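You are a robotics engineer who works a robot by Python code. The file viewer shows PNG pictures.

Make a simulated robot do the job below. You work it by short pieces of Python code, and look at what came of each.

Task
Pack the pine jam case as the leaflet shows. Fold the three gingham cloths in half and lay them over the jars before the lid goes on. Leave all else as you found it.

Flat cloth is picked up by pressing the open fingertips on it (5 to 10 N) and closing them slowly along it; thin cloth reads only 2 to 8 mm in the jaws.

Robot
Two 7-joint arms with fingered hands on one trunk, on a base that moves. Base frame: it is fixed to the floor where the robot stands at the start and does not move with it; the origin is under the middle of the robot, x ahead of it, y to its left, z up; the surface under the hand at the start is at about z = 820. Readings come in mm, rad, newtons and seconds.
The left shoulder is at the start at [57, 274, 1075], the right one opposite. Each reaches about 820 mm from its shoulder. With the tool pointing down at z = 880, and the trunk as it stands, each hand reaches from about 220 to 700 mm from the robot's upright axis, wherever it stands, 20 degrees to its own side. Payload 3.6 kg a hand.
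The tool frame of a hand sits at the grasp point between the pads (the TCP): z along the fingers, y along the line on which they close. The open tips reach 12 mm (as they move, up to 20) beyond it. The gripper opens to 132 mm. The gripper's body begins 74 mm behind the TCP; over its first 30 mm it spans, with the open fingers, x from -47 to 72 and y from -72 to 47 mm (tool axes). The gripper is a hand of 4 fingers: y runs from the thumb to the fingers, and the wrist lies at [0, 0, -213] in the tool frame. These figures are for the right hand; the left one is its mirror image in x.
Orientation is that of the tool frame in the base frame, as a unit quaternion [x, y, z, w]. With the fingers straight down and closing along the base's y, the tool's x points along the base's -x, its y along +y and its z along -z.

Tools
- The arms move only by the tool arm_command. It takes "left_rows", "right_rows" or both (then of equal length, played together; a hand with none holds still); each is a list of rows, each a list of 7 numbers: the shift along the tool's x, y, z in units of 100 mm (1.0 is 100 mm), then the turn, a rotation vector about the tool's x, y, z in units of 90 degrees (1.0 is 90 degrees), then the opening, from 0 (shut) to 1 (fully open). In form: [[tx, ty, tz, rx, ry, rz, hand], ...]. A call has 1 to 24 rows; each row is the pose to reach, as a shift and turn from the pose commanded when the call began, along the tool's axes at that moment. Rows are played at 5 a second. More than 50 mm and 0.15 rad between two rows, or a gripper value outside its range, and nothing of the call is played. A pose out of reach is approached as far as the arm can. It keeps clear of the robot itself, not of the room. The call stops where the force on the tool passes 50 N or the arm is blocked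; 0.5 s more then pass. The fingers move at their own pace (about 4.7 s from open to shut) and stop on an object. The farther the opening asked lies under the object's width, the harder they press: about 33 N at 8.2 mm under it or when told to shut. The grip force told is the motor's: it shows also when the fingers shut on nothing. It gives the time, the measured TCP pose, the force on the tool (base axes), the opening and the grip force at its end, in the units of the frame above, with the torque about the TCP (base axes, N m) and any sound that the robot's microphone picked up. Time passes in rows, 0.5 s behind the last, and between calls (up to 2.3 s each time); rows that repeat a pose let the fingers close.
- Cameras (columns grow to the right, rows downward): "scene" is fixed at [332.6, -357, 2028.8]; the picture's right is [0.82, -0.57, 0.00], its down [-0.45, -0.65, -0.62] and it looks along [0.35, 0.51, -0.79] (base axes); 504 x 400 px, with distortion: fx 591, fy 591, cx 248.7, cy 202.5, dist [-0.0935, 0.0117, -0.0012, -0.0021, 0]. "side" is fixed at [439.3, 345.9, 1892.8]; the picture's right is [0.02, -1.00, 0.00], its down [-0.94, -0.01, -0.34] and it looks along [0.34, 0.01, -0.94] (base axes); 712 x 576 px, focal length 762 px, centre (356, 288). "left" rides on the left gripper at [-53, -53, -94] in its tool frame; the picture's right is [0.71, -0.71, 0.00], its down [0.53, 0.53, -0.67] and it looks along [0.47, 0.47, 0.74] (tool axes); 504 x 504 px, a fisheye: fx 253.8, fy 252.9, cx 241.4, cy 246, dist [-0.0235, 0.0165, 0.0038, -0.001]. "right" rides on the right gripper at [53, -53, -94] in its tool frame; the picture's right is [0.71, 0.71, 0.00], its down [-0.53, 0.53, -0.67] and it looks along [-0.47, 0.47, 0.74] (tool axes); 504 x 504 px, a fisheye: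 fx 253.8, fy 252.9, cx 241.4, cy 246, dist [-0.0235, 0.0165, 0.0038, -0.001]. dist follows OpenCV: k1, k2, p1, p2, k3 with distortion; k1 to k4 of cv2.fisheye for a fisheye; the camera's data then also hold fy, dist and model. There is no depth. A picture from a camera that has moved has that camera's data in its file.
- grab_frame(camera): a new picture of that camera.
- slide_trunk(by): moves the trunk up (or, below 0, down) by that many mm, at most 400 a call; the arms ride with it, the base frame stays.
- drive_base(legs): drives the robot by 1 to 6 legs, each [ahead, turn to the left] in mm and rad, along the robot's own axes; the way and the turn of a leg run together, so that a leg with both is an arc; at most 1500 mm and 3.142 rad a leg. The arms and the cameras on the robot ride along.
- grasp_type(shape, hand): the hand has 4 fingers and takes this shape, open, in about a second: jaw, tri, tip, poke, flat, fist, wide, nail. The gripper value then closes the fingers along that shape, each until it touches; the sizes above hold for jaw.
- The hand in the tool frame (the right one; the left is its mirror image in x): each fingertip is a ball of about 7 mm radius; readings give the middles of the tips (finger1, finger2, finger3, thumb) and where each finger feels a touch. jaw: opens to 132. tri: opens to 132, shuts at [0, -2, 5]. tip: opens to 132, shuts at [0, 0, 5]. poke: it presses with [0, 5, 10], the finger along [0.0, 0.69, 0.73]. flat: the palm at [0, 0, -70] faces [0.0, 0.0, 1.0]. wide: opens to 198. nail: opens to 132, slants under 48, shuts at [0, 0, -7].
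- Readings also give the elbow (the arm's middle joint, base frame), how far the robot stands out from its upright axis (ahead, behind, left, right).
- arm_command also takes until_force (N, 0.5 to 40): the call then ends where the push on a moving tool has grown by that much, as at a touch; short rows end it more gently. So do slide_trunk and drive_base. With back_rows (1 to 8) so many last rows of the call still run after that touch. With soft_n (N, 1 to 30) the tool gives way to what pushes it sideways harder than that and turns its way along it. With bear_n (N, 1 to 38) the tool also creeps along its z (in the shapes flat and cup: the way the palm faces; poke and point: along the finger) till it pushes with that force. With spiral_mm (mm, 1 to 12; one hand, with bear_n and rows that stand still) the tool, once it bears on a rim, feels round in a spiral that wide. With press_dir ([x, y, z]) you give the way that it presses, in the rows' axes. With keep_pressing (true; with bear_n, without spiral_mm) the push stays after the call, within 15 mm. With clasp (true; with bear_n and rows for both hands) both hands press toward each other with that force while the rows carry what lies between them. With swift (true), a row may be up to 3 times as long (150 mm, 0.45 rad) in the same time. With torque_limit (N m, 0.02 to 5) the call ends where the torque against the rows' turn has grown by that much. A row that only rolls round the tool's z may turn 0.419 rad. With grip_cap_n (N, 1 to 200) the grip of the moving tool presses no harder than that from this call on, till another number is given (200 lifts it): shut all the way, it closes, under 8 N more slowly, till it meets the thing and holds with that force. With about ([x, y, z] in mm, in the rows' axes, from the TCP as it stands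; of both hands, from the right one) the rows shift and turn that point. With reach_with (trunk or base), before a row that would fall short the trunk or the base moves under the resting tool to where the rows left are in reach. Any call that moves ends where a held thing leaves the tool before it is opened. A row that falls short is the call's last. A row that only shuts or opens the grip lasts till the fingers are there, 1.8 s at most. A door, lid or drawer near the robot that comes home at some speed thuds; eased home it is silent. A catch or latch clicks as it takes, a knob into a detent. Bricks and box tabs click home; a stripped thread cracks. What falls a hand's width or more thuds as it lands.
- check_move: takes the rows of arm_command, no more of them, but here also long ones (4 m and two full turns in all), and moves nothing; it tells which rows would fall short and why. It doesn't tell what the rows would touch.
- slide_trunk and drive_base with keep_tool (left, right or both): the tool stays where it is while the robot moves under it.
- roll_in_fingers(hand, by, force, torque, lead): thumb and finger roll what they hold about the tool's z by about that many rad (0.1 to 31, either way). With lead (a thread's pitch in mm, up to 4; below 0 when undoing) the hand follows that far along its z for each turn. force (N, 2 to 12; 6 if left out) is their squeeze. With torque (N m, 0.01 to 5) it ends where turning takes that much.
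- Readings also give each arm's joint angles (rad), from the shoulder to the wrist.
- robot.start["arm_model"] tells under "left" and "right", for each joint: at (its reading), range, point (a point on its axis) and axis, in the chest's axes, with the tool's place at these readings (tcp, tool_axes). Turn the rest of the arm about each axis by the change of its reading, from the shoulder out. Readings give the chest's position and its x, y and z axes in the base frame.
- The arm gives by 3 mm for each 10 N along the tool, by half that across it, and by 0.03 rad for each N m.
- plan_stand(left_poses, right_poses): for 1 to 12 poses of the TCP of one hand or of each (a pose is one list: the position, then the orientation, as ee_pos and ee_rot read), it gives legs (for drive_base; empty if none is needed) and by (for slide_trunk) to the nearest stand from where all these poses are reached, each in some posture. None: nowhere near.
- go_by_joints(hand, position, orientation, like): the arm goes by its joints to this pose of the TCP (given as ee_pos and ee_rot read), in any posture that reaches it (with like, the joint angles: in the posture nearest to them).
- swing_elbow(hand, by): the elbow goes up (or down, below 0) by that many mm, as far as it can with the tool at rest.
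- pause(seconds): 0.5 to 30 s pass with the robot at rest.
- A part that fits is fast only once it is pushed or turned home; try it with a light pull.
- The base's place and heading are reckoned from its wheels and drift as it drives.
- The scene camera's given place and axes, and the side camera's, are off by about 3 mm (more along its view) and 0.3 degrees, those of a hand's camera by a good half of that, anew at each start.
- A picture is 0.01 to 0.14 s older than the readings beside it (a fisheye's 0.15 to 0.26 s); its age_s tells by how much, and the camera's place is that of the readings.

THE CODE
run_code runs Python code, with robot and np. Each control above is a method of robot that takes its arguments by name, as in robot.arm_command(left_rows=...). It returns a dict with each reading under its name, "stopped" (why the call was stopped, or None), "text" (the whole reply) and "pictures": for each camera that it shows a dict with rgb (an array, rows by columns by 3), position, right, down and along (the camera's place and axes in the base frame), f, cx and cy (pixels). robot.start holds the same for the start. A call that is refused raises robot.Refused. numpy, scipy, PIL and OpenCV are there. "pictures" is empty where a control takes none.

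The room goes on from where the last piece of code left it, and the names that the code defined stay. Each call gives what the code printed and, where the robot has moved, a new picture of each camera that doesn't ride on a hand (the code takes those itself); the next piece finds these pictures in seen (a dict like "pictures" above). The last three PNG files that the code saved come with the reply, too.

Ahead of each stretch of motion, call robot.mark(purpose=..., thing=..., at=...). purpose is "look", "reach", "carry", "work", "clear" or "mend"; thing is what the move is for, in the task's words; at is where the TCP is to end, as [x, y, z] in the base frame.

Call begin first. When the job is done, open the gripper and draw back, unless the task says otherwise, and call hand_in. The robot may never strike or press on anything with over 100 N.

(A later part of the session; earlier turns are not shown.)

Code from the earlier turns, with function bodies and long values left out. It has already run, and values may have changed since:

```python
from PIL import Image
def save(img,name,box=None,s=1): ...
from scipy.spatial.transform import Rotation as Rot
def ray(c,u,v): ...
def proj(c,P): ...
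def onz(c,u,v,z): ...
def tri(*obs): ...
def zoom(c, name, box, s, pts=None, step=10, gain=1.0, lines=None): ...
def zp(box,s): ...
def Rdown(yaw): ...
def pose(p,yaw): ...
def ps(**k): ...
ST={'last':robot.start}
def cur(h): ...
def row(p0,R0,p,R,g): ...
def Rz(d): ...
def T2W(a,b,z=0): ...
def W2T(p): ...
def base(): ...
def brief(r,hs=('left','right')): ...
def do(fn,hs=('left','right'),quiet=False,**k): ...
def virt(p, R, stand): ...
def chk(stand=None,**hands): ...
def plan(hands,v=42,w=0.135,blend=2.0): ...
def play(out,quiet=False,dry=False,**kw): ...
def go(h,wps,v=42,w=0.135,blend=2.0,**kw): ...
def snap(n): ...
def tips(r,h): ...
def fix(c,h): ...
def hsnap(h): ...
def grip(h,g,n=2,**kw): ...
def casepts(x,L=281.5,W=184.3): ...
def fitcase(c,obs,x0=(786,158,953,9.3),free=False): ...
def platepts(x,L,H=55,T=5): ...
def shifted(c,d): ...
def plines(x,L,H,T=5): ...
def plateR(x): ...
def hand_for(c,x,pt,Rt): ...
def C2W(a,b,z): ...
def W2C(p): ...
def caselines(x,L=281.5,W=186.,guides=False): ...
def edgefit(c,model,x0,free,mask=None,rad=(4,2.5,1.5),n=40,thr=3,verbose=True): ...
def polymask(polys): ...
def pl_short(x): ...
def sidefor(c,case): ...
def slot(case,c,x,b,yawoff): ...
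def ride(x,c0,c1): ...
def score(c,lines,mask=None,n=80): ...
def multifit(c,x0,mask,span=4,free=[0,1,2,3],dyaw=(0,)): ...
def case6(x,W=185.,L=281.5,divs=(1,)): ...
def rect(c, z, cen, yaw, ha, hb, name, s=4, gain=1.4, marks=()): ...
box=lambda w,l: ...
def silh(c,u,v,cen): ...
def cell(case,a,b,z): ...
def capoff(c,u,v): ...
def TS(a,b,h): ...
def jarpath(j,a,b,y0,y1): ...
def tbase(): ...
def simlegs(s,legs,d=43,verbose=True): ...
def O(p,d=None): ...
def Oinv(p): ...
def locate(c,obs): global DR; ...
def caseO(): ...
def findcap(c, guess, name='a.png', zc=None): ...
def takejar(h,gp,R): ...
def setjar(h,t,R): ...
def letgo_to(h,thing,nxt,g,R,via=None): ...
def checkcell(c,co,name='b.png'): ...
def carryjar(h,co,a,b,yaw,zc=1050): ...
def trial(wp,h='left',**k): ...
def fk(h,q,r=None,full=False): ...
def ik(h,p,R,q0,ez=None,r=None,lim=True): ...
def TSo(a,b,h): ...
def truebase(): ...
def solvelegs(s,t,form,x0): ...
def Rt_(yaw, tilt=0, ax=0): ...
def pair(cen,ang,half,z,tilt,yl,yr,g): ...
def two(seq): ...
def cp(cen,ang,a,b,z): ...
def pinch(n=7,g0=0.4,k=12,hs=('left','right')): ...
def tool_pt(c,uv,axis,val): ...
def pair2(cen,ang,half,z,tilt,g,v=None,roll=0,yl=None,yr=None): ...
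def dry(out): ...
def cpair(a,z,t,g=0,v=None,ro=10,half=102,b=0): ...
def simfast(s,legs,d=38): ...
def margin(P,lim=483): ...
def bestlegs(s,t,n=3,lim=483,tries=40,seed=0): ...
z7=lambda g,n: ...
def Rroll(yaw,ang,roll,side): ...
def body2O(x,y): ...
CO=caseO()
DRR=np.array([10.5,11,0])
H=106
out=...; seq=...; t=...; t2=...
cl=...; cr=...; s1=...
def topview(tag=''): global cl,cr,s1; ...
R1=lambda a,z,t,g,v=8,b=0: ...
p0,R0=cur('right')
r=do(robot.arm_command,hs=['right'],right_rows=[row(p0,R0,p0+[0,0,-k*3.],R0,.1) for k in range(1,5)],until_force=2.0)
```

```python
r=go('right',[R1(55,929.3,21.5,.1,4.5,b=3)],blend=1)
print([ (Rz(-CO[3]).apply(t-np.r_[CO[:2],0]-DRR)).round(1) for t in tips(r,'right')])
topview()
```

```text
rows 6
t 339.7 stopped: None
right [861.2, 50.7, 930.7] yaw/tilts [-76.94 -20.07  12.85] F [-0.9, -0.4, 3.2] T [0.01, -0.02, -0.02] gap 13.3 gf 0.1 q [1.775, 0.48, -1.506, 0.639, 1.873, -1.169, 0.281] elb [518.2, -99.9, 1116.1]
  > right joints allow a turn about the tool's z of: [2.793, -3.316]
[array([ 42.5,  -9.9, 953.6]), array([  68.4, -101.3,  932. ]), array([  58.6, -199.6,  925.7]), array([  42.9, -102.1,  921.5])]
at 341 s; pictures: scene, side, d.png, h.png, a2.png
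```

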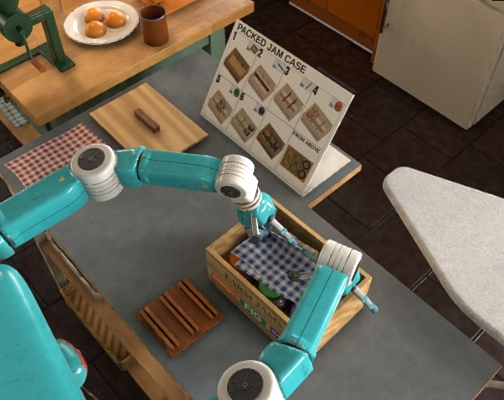

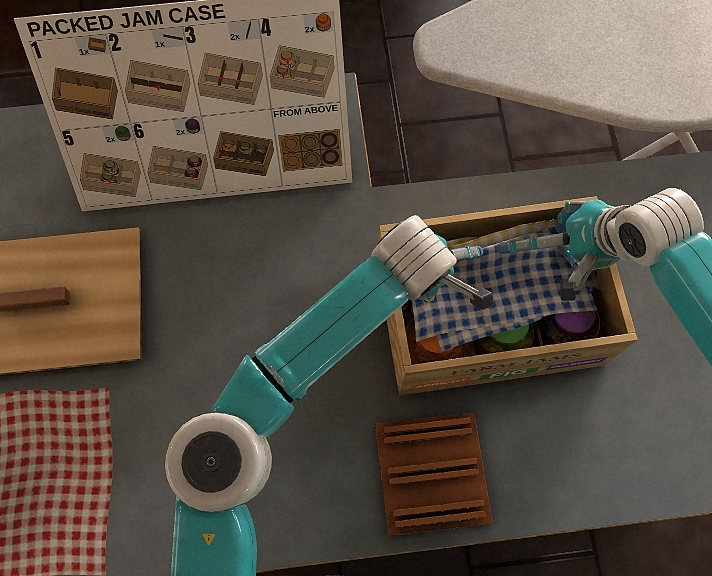

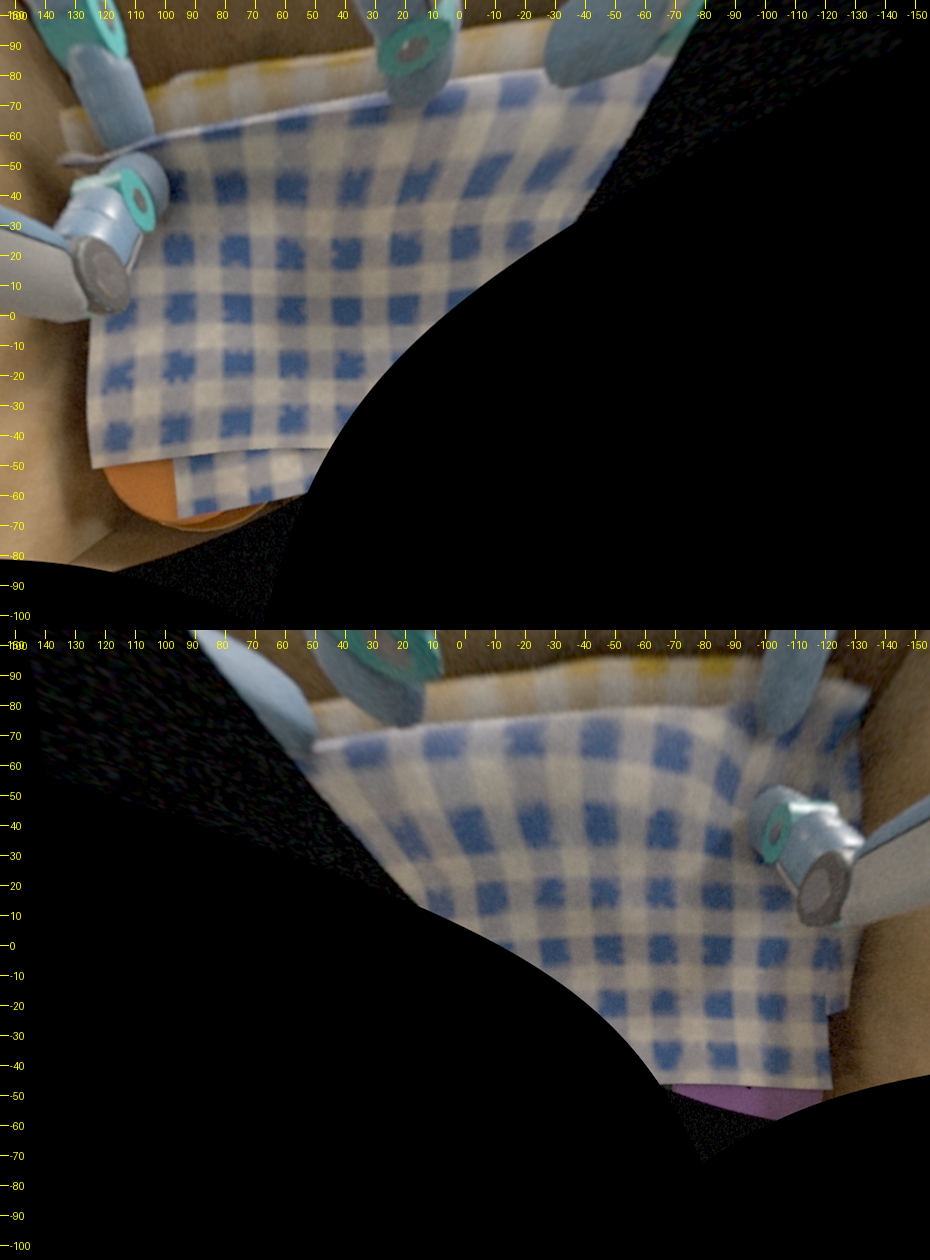

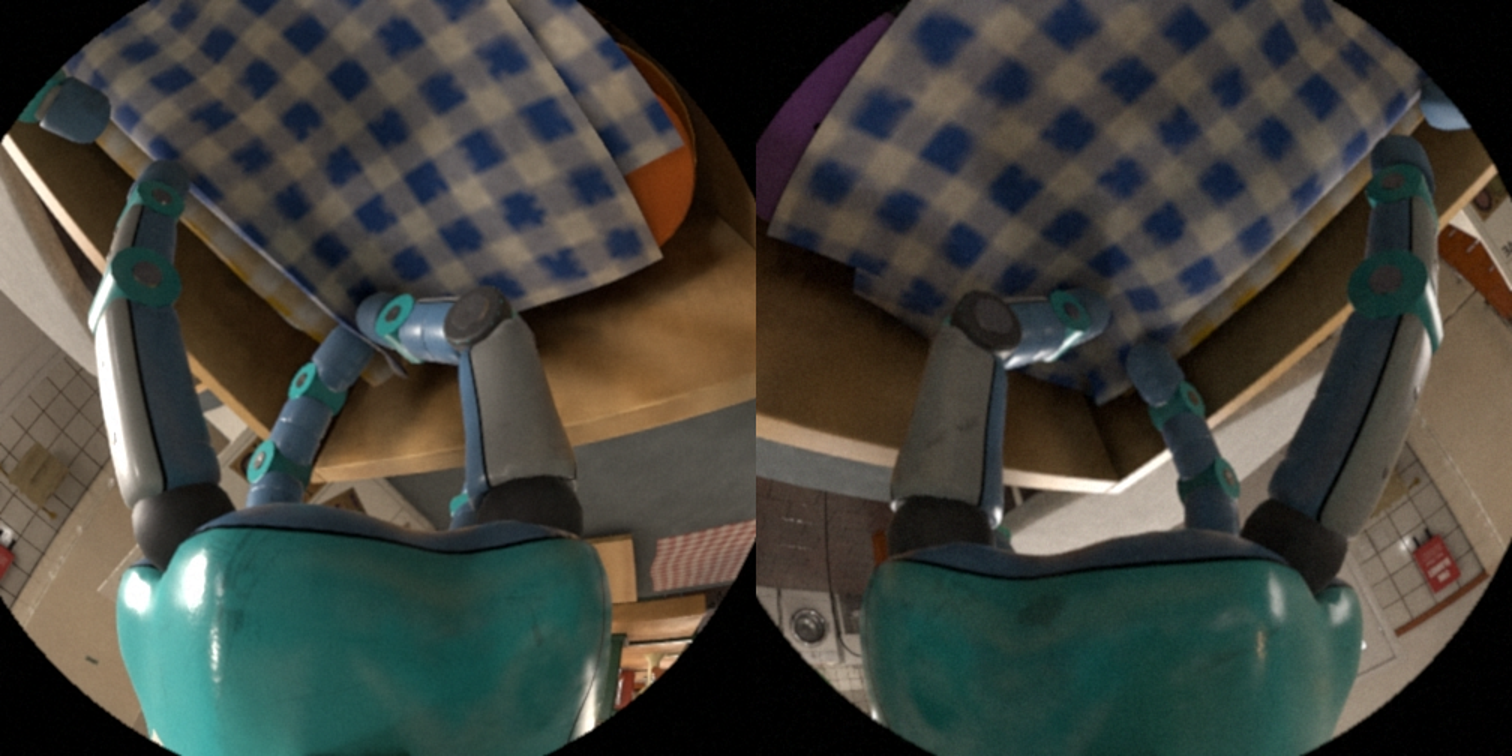

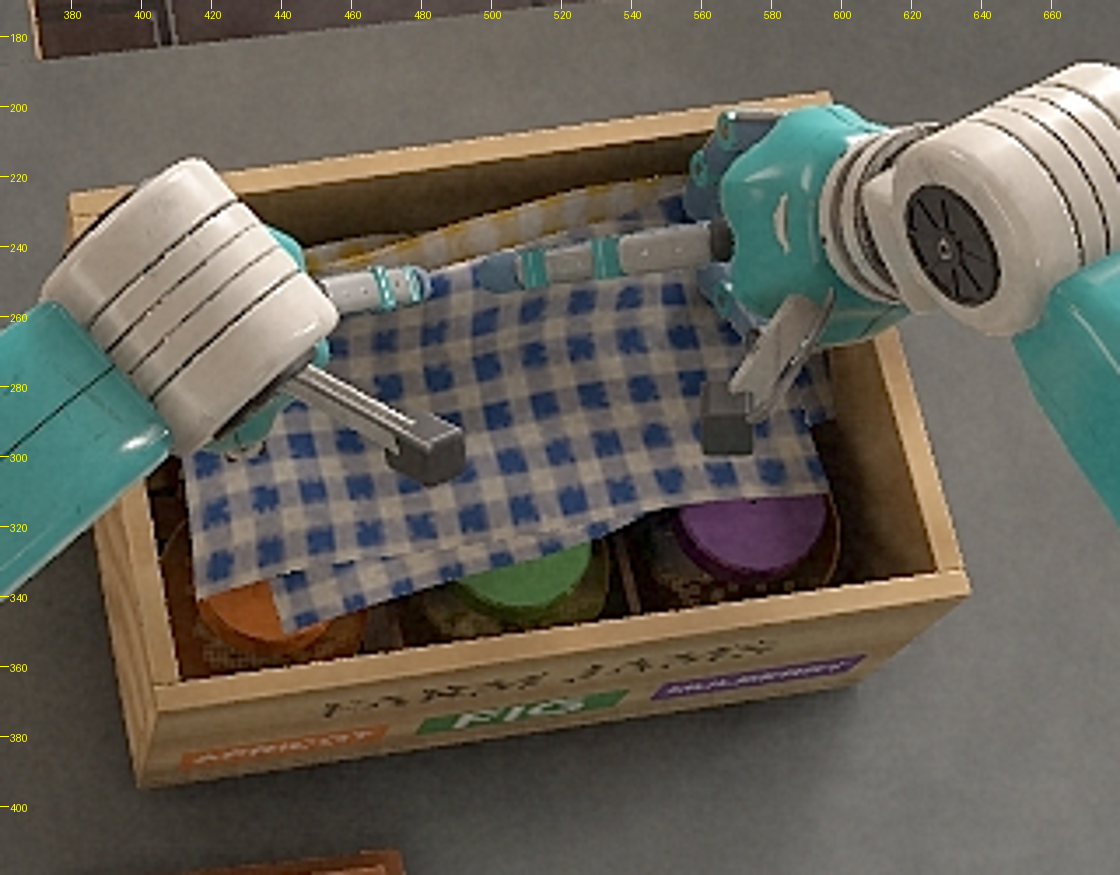

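```python
L1=lambda a,z,t,g,v=8,b=0,ro=10:cpair(a,z,t,g,v,half=H,b=b,ro=ro)[0]
r=go('left',[L1(54,937,20,0,5,b=2)],blend=1)
topview()
Image.open('a2.png').save('before.png')
robot.mark(purpose='clear',thing='blue gingham cloth',at=[float(x) for x in L1(20,1010,10,.3)[0]])
r=grip('left',0.11,n=1)
out=plan({'left':[L1(57,948,21,.12,8,b=2),L1(57,975,19,.2,14),L1(10,1010,10,.4,25,ro=8)],'right':[R1(55,946,21.5,.1,8,b=3),R1(55,975,20,.2,14),R1(10,1010,13,.4,25)]},blend=1)
t=dry(out);print(t)
r=play(out)
topview()
```

```text
rows 4
t 345.2 stopped: None
left [822.8, 248.6, 937.3] yaw/tilts [-77.2  -20.95  -7.34] F [0.0, -0.3, -0.1] T [0.04, -0.01, -0.01] gap 10.5 gf 19.8 q [1.719, 0.499, -1.26, 0.979, -1.691, 1.333, -2.009] elb [539.1, 474.1, 1108.1]
  > left joints allow a turn about the tool's z of: [0.873, -5.061]
t 347.5 stopped: None
left [822.7, 248.5, 937.1] yaw/tilts [-77.2  -20.95  -7.34] F [-0.1, -0.2, 0.0] T [0.04, -0.03, 0.0] gap 15.3 gf 0.1 q [1.719, 0.499, -1.26, 0.979, -1.691, 1.333, -2.007] elb [539.1, 474.1, 1108.1]
  > left_mean force: [0.0, -0.22, -0.04]
  > right_mean force: [-0.52, -0.24, 3.28]
  > left joints allow a turn about the tool's z of: [0.873, -5.061]
left [[-93.3, 0.2, -5.9], [0.4, 15.2, 5.0], [95.2, 0.8, -8.3], [-0.2, -14.4, 4.9]]
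every row is in reach
rows 9
t 350.0 stopped: None
left [780.6, 240.8, 1009.6] yaw/tilts [-77.14 -11.43  -6.34] F [0.0, -0.1, 0.0] T [0.03, -0.01, -0.02] gap 52.0 gf 0.0 q [1.852, 0.475, -1.194, 0.874, -1.529, 1.592, -2.066] elb [531.1, 454.0, 1149.0]
right [818.3, 41.2, 1008.7] yaw/tilts [-77.39 -11.84  11.65] F [-0.2, -0.3, -0.2] T [0.03, -0.04, 0.0] gap 51.5 gf 0.0 q [1.89, 0.534, -1.433, 0.639, 1.913, -1.463, 0.276] elb [509.1, -105.0, 1158.8]
  > left joints allow a turn about the tool's z of: [0.873, -5.061]
  > right joints allow a turn about the tool's z of: [2.793, -3.316]
at 350 s; pictures: scene, side, d.png, h.png, a2.png
```

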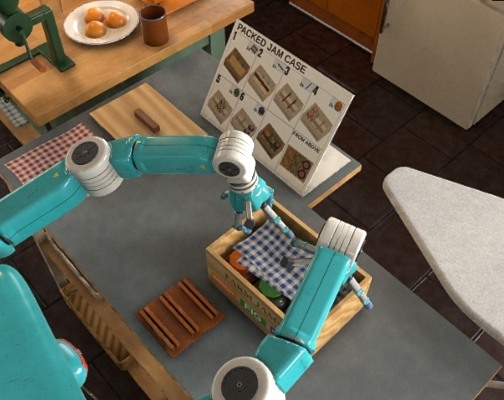

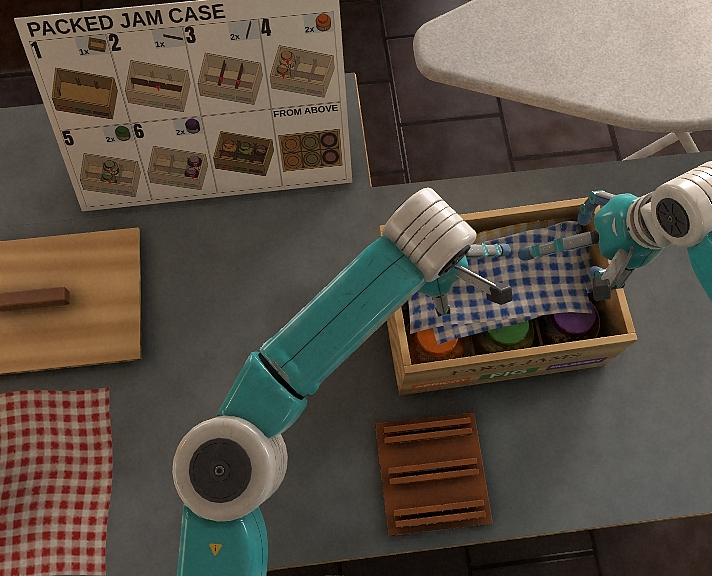

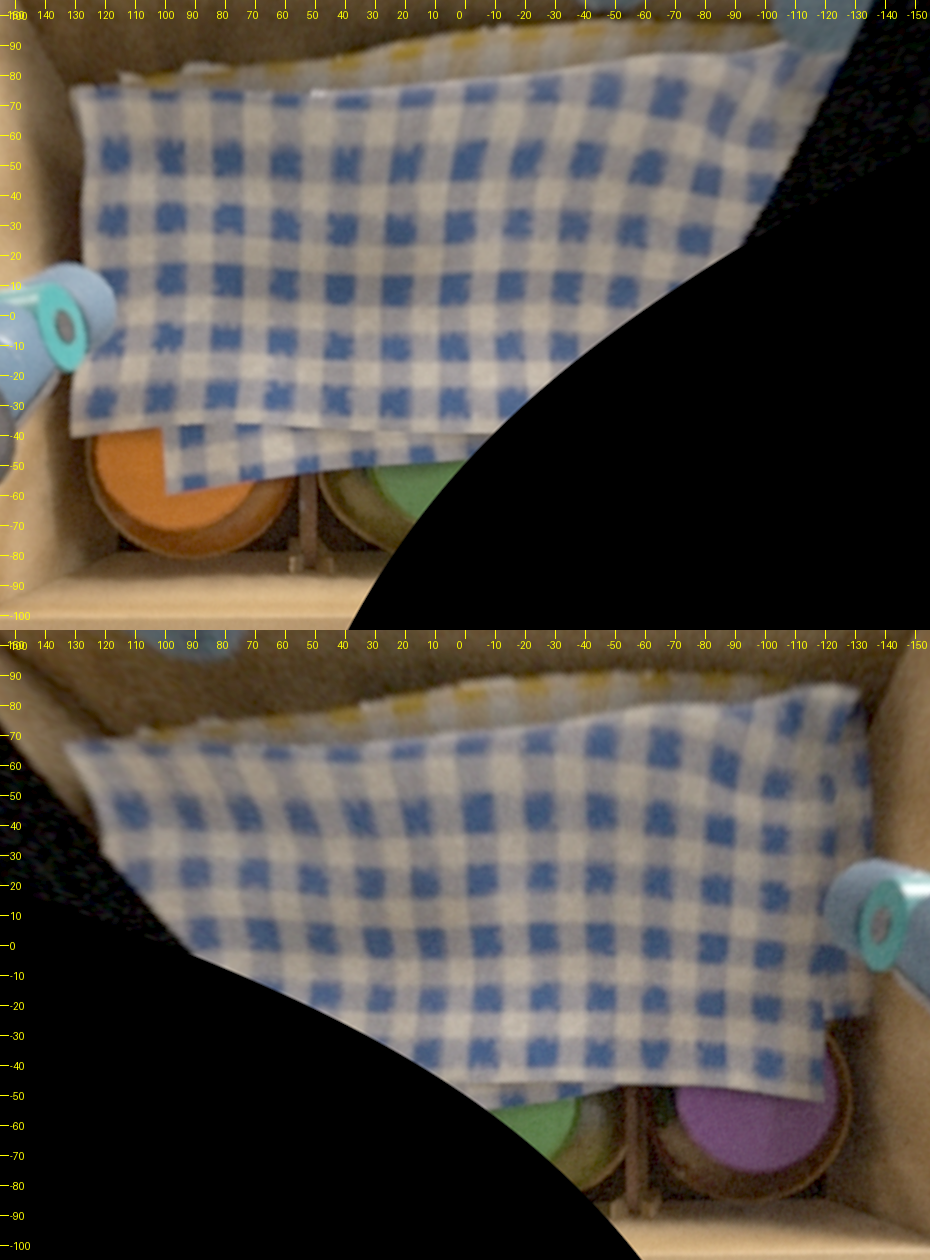

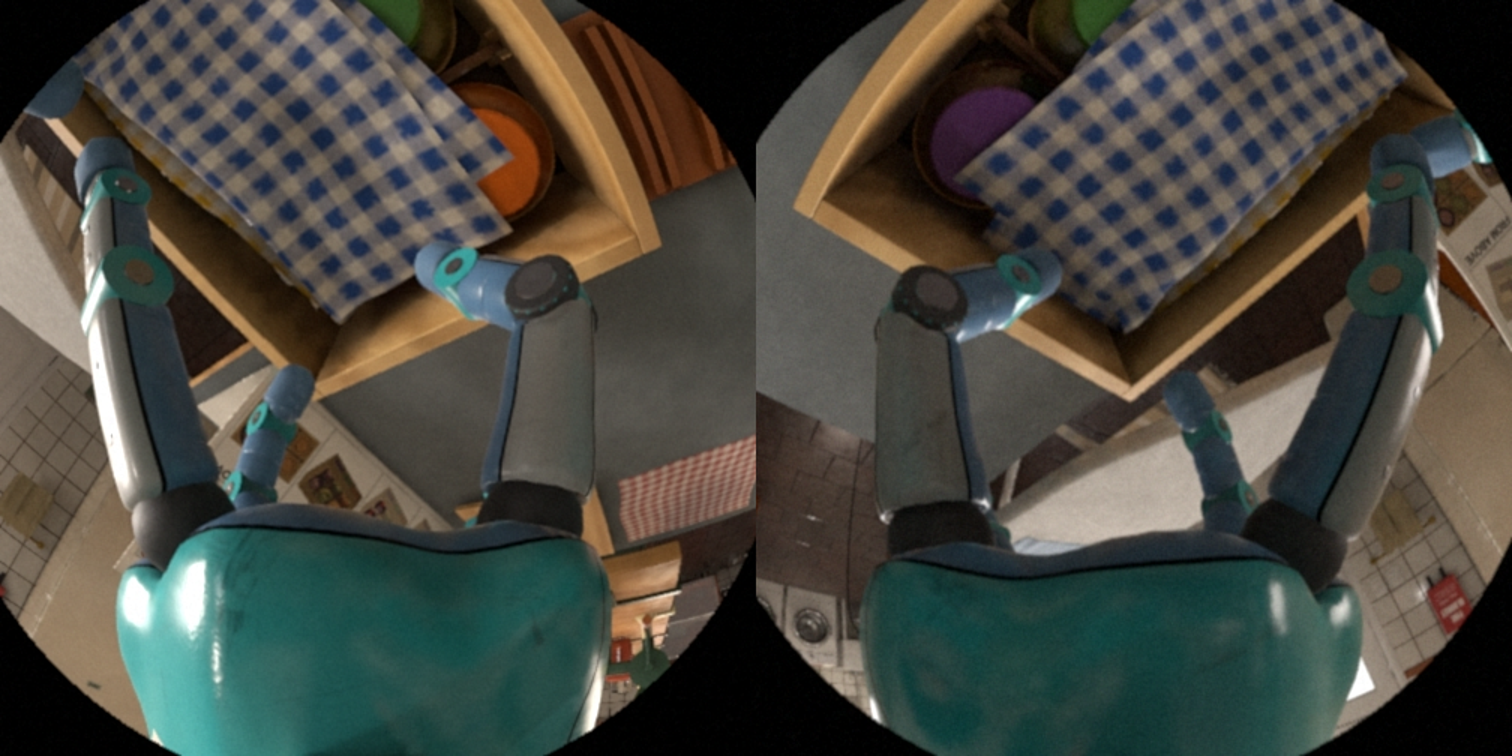

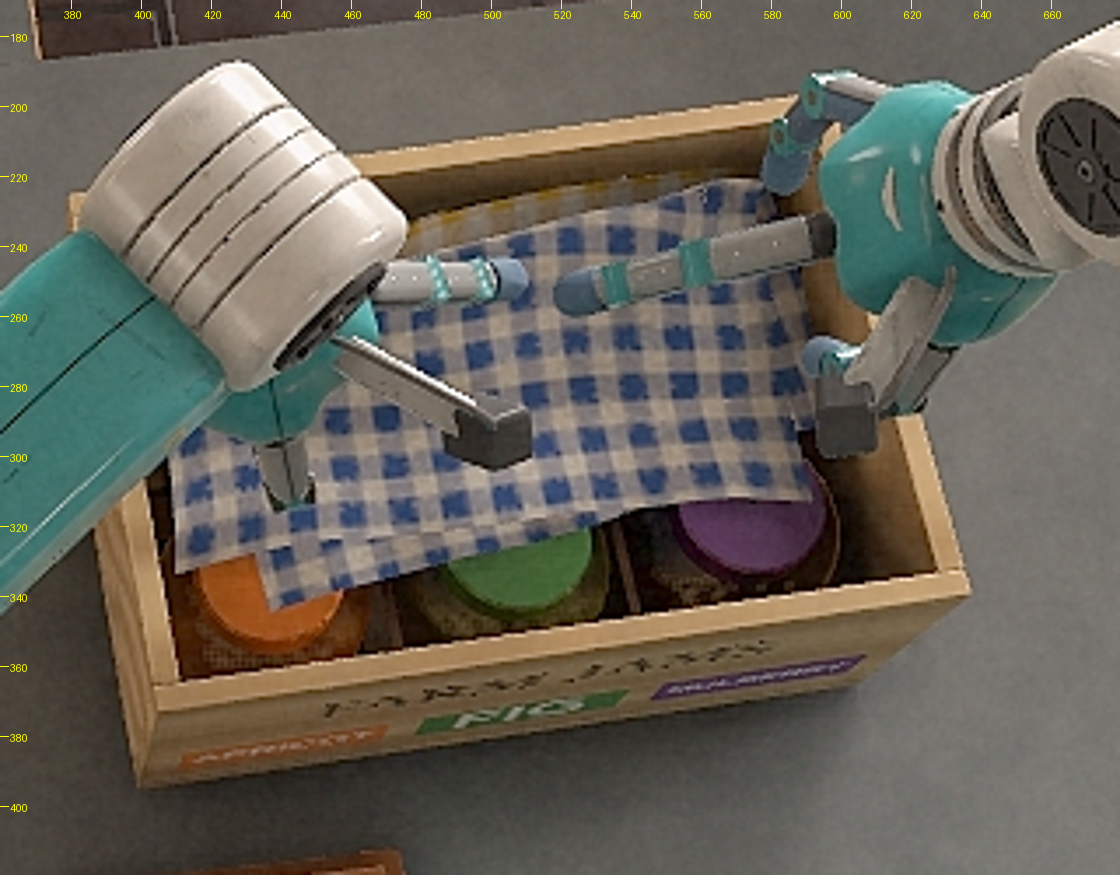

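```python
r=ST['last'];print(r['left_fingertips'],r['right_fingertips'])
J={}
for nm,uv,ax,val in [('near mid',(360.7,191.3),0,-10),('near dist',(303,177),0,-8),('side mid',(91,182),1,-10),('side dist',(82,125),1,-8)]:
    J[nm]=tool_pt(cl,uv,ax,val);print(nm,J[nm].round(0))
def tippose(h,a,b,z,tilt,roll,yo,g,v=None):
    R=Rot.from_rotvec(Rz(CO[3]).apply([1,0,0])*np.radians(roll)*(-1 if h=='left' else 1))*Rt_(CO[3]+yo,tilt,CO[3])
    t=cell(CO,a,b,z)+(DRR if h=='right' else 0)
    p=t-R.apply([0,-(g*132/2+7),5])
    return (p,R,g)+((v,) if v else ())
toC=lambda p,h:(Rz(-CO[3]).apply(p-np.r_[CO[:2],0]-(DRR if h=='right' else 0))).round(0)
for h,a_,b_,ro in (('left',-48,81,0),('right',-43,-101,4)):
    p,R,g=tippose(h,a_,b_,921,12,ro,-79,.4)
    print(h,'tcp',toC(p,h),'tips',[toC(p+R.apply(t),h) for t in r[h+'_fingertips']])
    print(' near mid',toC(p+R.apply([0,*J['near mid'][1:]]),h),'side joints',[toC(p+R.apply([s*J[k][0],0,J[k][2]]),h) for s in (1,-1) for k in ('side mid','side dist')])
zoom(cl,'a.png',(240,30,400,190),6,step=20,gain=1.8,pts=[cell(CO,-48,81,915),cell(CO,-44,95,915),cell(CO,-46,93,913)])
zoom(cr,'b.png',(80,30,240,190),6,step=20,gain=1.8,pts=[cell(CO,-43,-101,915)+DRR,cell(CO,-39,-112,915)+DRR,cell(CO,-46,-93,913)+DRR])
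```

```text
[[-92.4, -0.5, -5.7], [0.1, 32.8, 5.6], [95.3, 0.5, -9.7], [-0.6, -32.1, 5.5]] [[95.8, 0.3, -10.1], [0.0, 32.6, 5.1], [-96.6, 0.0, -9.4], [-0.1, -33.3, 6.3]]
near mid [-10. -54. -43.]
near dist [ -8. -41. -14.]
side mid [-61. -10. -45.]
side dist [-78.  -8. -23.]
left tcp [-17.  87. 933.] tips [array([ -1.,  -3., 942.]), array([ 16.,  94., 934.]), array([-36., 181., 939.]), array([-47.,  81., 921.])]
 near mid [-78.  77. 964.] side joints [array([-15.,  27., 979.]), array([ -7.,  10., 958.]), array([-38., 147., 974.]), array([-36., 164., 952.])]
right tcp [-12. -95. 933.] tips [array([-32.,  -2., 946.]), array([ 20., -89., 935.]), array([   4., -191.,  940.]), array([ -43., -101.,  920.])]
 near mid [ -73. -108.  963.] side joints [array([ -10., -159.,  975.]), array([  -2., -174.,  953.]), array([-33., -39., 979.]), array([-31., -20., 958.])]
at 350 s; pictures: a.png, b.png
```

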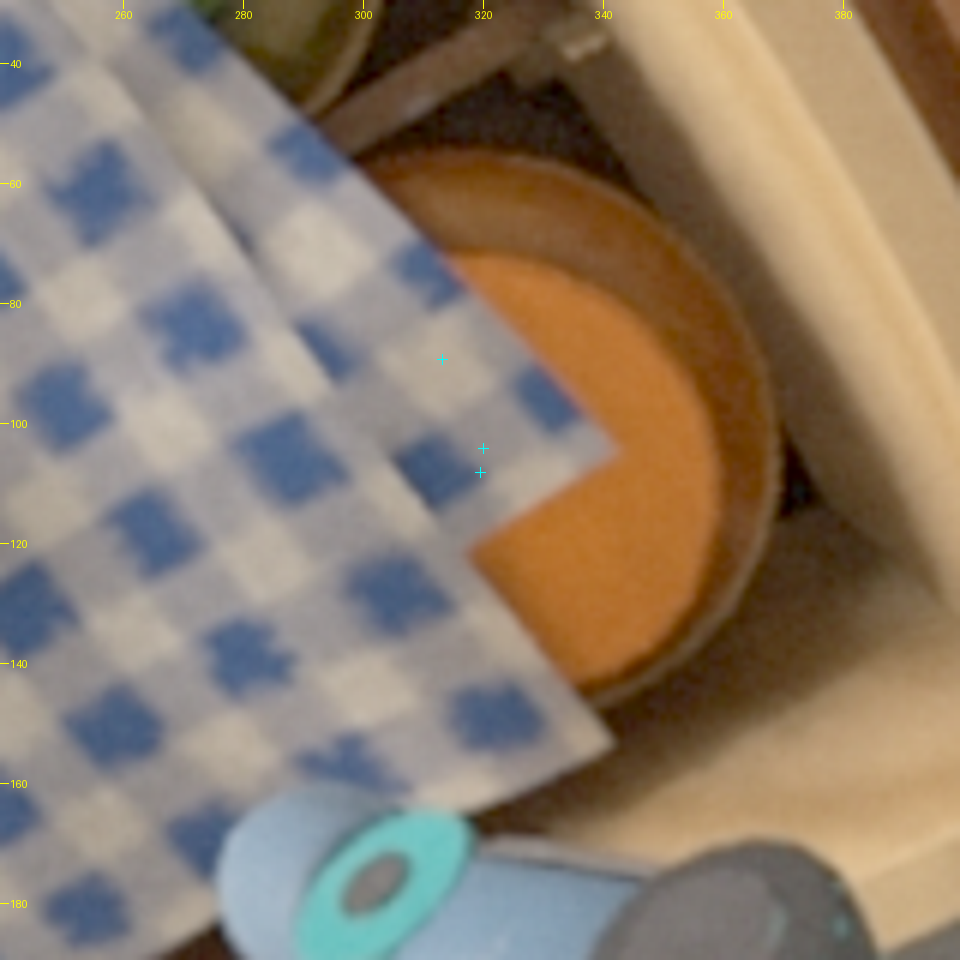

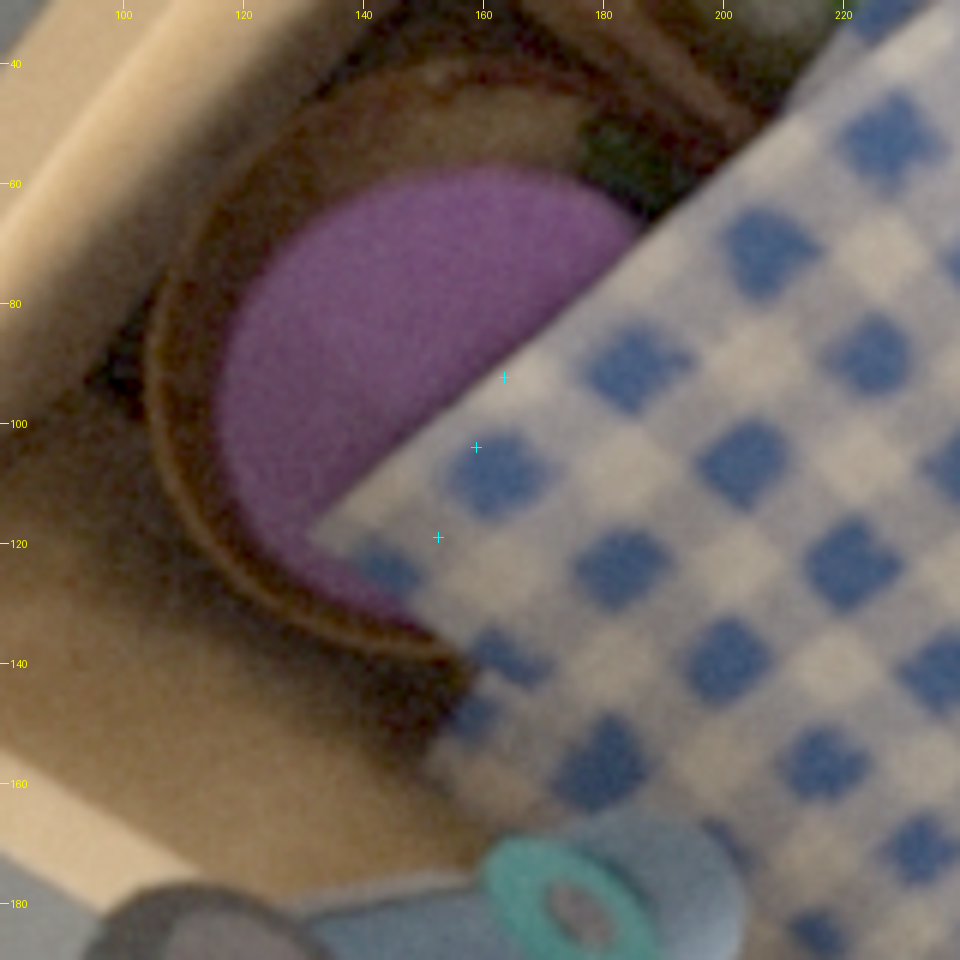

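```python
TL=lambda a,b,z,v=None:tippose('left',a,b,z,11,-2,-79,.4,v)
TR=lambda a,b,z,v=None:tippose('right',a,b,z,11,4,-79,.4,v)
out=plan({'left':[TL(-44,85,960,24),TL(-48,85,926,12)],'right':[TR(-40,-101,958,24),TR(-43,-101,924,12)]},blend=1.5)
t=dry(out);print(t)
if t.startswith('every'):
    robot.mark(purpose='mend',thing='blue gingham cloth',at=[float(x) for x in TL(-44,99,921)[0]])
    r=play(out)
    if not r['stopped'] and max(r['left_wrist_force'][2],r['right_wrist_force'][2])<3:
        r=do(robot.arm_command,left_rows=z7(.4,4),right_rows=z7(.4,4),bear_n=3)
    for h in ('left','right'): print(h,[toC(t,h) for t in tips(r,h)],r.get(h+'_touch'))
    topview()
```

```text
every row is in reach
rows 7
t 351.8 stopped: None
left [753.7, 221.8, 937.4] yaw/tilts [-71.39 -10.31   3.34] F [0.0, -0.1, 0.1] T [0.04, -0.01, -0.01] gap 52.0 gf 0.0 q [1.799, 0.394, -1.302, 0.984, -1.602, 1.597, -1.834] elb [534.9, 434.9, 1121.9]
right [794.9, 50.2, 935.2] yaw/tilts [-71.52 -10.3    5.47] F [-0.1, -0.1, -0.2] T [0.01, -0.03, 0.01] gap 51.5 gf 0.0 q [1.829, 0.579, -1.536, 0.923, 1.855, -1.354, 0.353] elb [511.1, -125.0, 1141.0]
  > left joints allow a turn about the tool's z of: [1.047, -4.887]
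  > right joints allow a turn about the tool's z of: [2.793, -3.316]
t 353.1 stopped: None
left [754.6, 223.0, 934.3] yaw/tilts [-71.4  -10.15   3.32] F [-0.1, -0.5, 2.4] T [0.0, 0.07, 0.0] gap 52.3 gf 0.0 q [1.794, 0.394, -1.304, 0.981, -1.604, 1.592, -1.838] elb [534.9, 436.0, 1120.1]
right [795.4, 50.6, 930.8] yaw/tilts [-71.52 -10.3    5.47] F [-0.3, 0.0, 1.3] T [0.01, 0.01, -0.01] gap 51.6 gf 0.1 q [1.822, 0.576, -1.536, 0.92, 1.852, -1.349, 0.353] elb [512.1, -123.8, 1138.0]
  > left_mean force: [-0.09, -0.34, 1.16]
  > right_mean force: [-0.28, -0.16, 0.12]
  > left joints allow a turn about the tool's z of: [1.047, -4.887]
  > right joints allow a turn about the tool's z of: [2.793, -3.316]
left [array([ -2.,   0., 940.]), array([ 15.,  98., 935.]), array([-36., 185., 944.]), array([-48.,  86., 924.])] None
right [array([-31.,  -1., 944.]), array([ 21., -88., 932.]), array([   5., -190.,  937.]), array([ -42., -100.,  919.])] None
at 353 s; pictures: scene, side, d.png, h.png, a2.png
```

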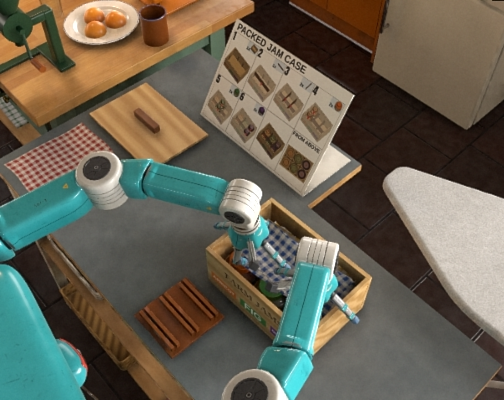

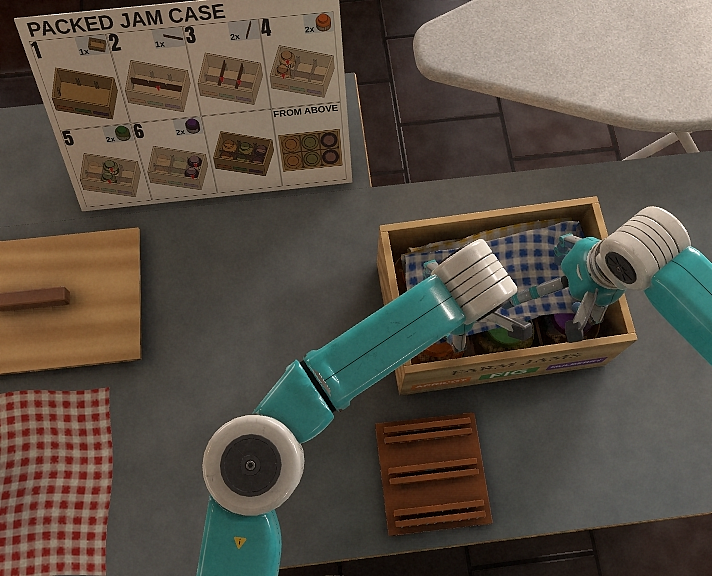

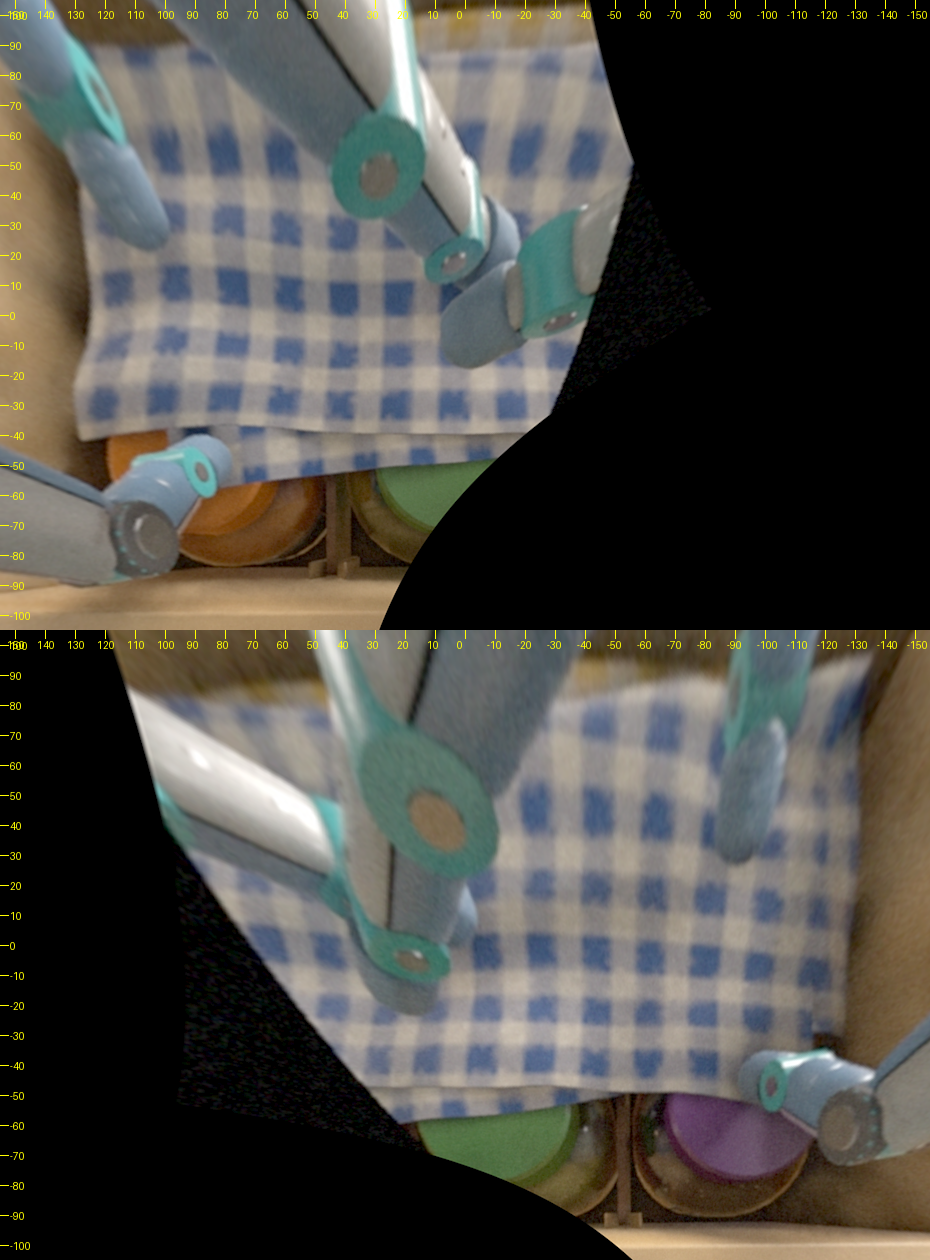

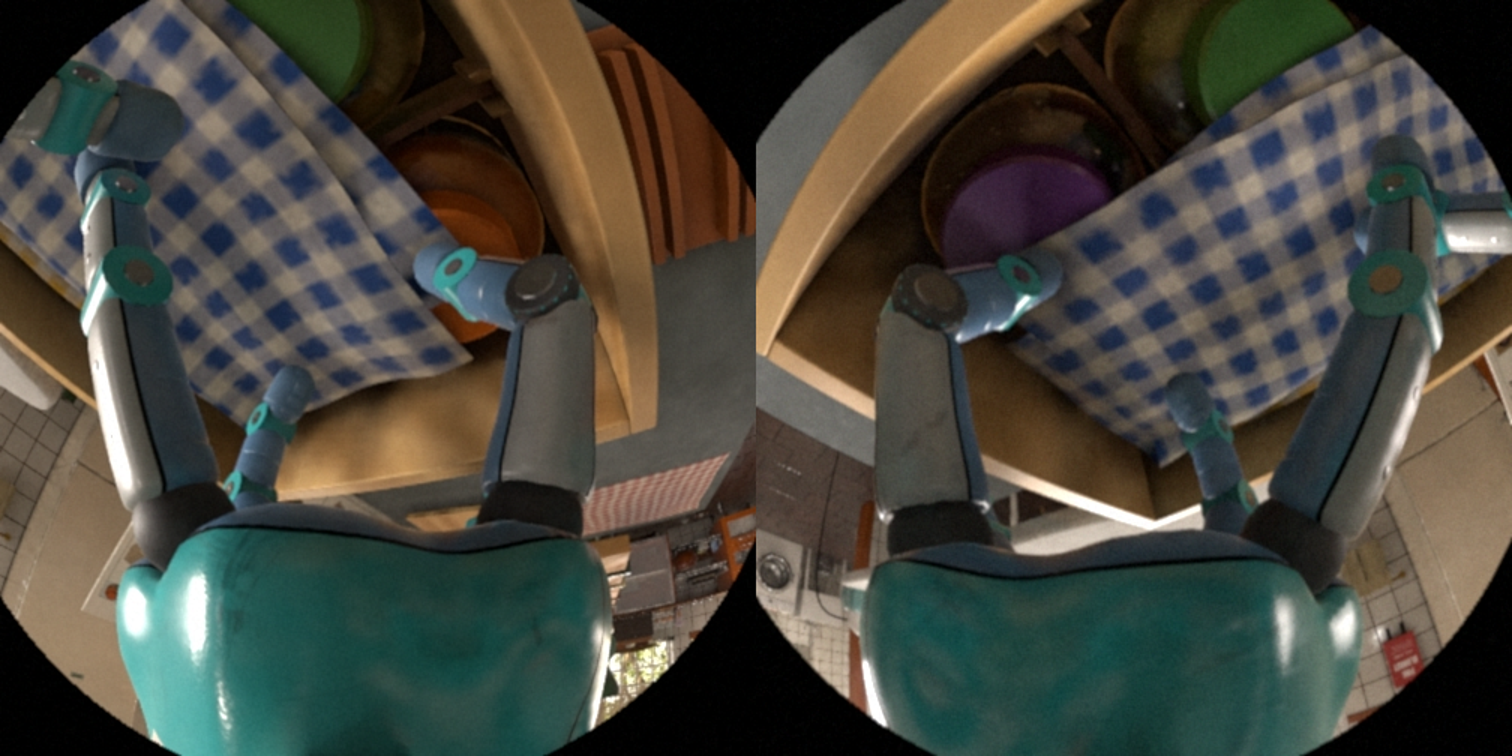

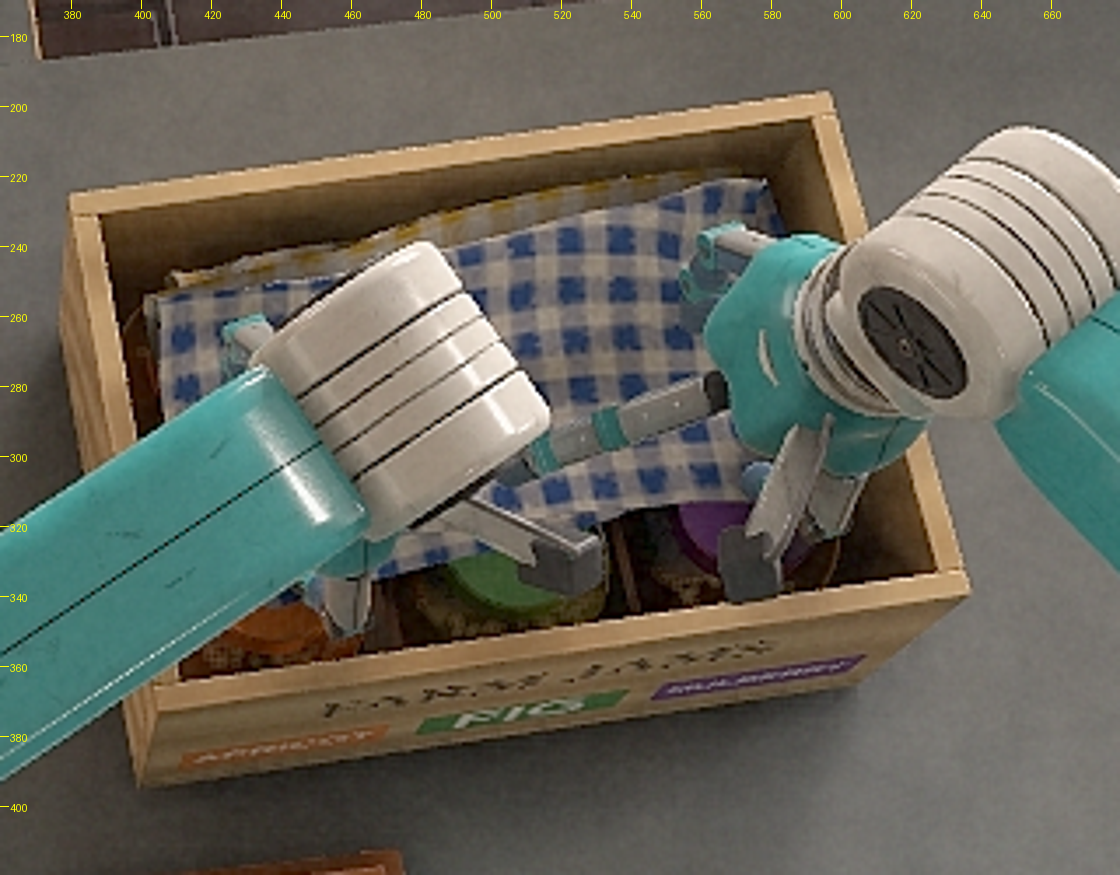

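```python
pl,Rl_=cur('left');pr,Rr_=cur('right')
dl=Rz(CO[3]).apply([3,15,0]);dr=Rz(CO[3]).apply([3,-10,0]);ks=[0.1,.3,.5,.7,.88,1]
r=do(robot.arm_command,left_rows=[row(pl,Rl_,pl+dl*k,Rl_,.4) for k in ks],right_rows=[row(pr,Rr_,pr+dr*k,Rr_,.4) for k in ks],bear_n=3)
for h in ('left','right'): print(h,[toC(t,h) for t in tips(r,h)],r.get(h+'_touch'))
topview()
```

```text
t 354.8 stopped: None
left [755.2, 237.4, 934.8] yaw/tilts [-71.4  -10.24   3.25] F [0.4, -1.2, 3.7] T [-0.01, 0.11, 0.01] gap 51.7 gf 0.0 q [1.782, 0.44, -1.302, 1.03, -1.602, 1.592, -1.836] elb [535.9, 451.2, 1121.0]
right [799.9, 41.9, 930.4] yaw/tilts [-71.52 -10.21   5.54] F [-0.4, 0.3, 3.5] T [0.04, 0.02, -0.02] gap 52.6 gf 0.1 q [1.813, 0.576, -1.529, 0.89, 1.85, -1.358, 0.319] elb [512.1, -125.1, 1136.1]
  > left joints allow a turn about the tool's z of: [1.047, -4.887]
  > right joints allow a turn about the tool's z of: [2.793, -3.316]
left [array([  1.,  15., 941.]), array([ 18., 112., 935.]), array([-34., 199., 944.]), array([-47., 100., 923.])] None
right [array([-27., -10., 944.]), array([ 24., -97., 932.]), array([   8., -199.,  936.]), array([ -39., -109.,  919.])] None
at 355 s; pictures: scene, side, d.png, h.png, a2.png
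```

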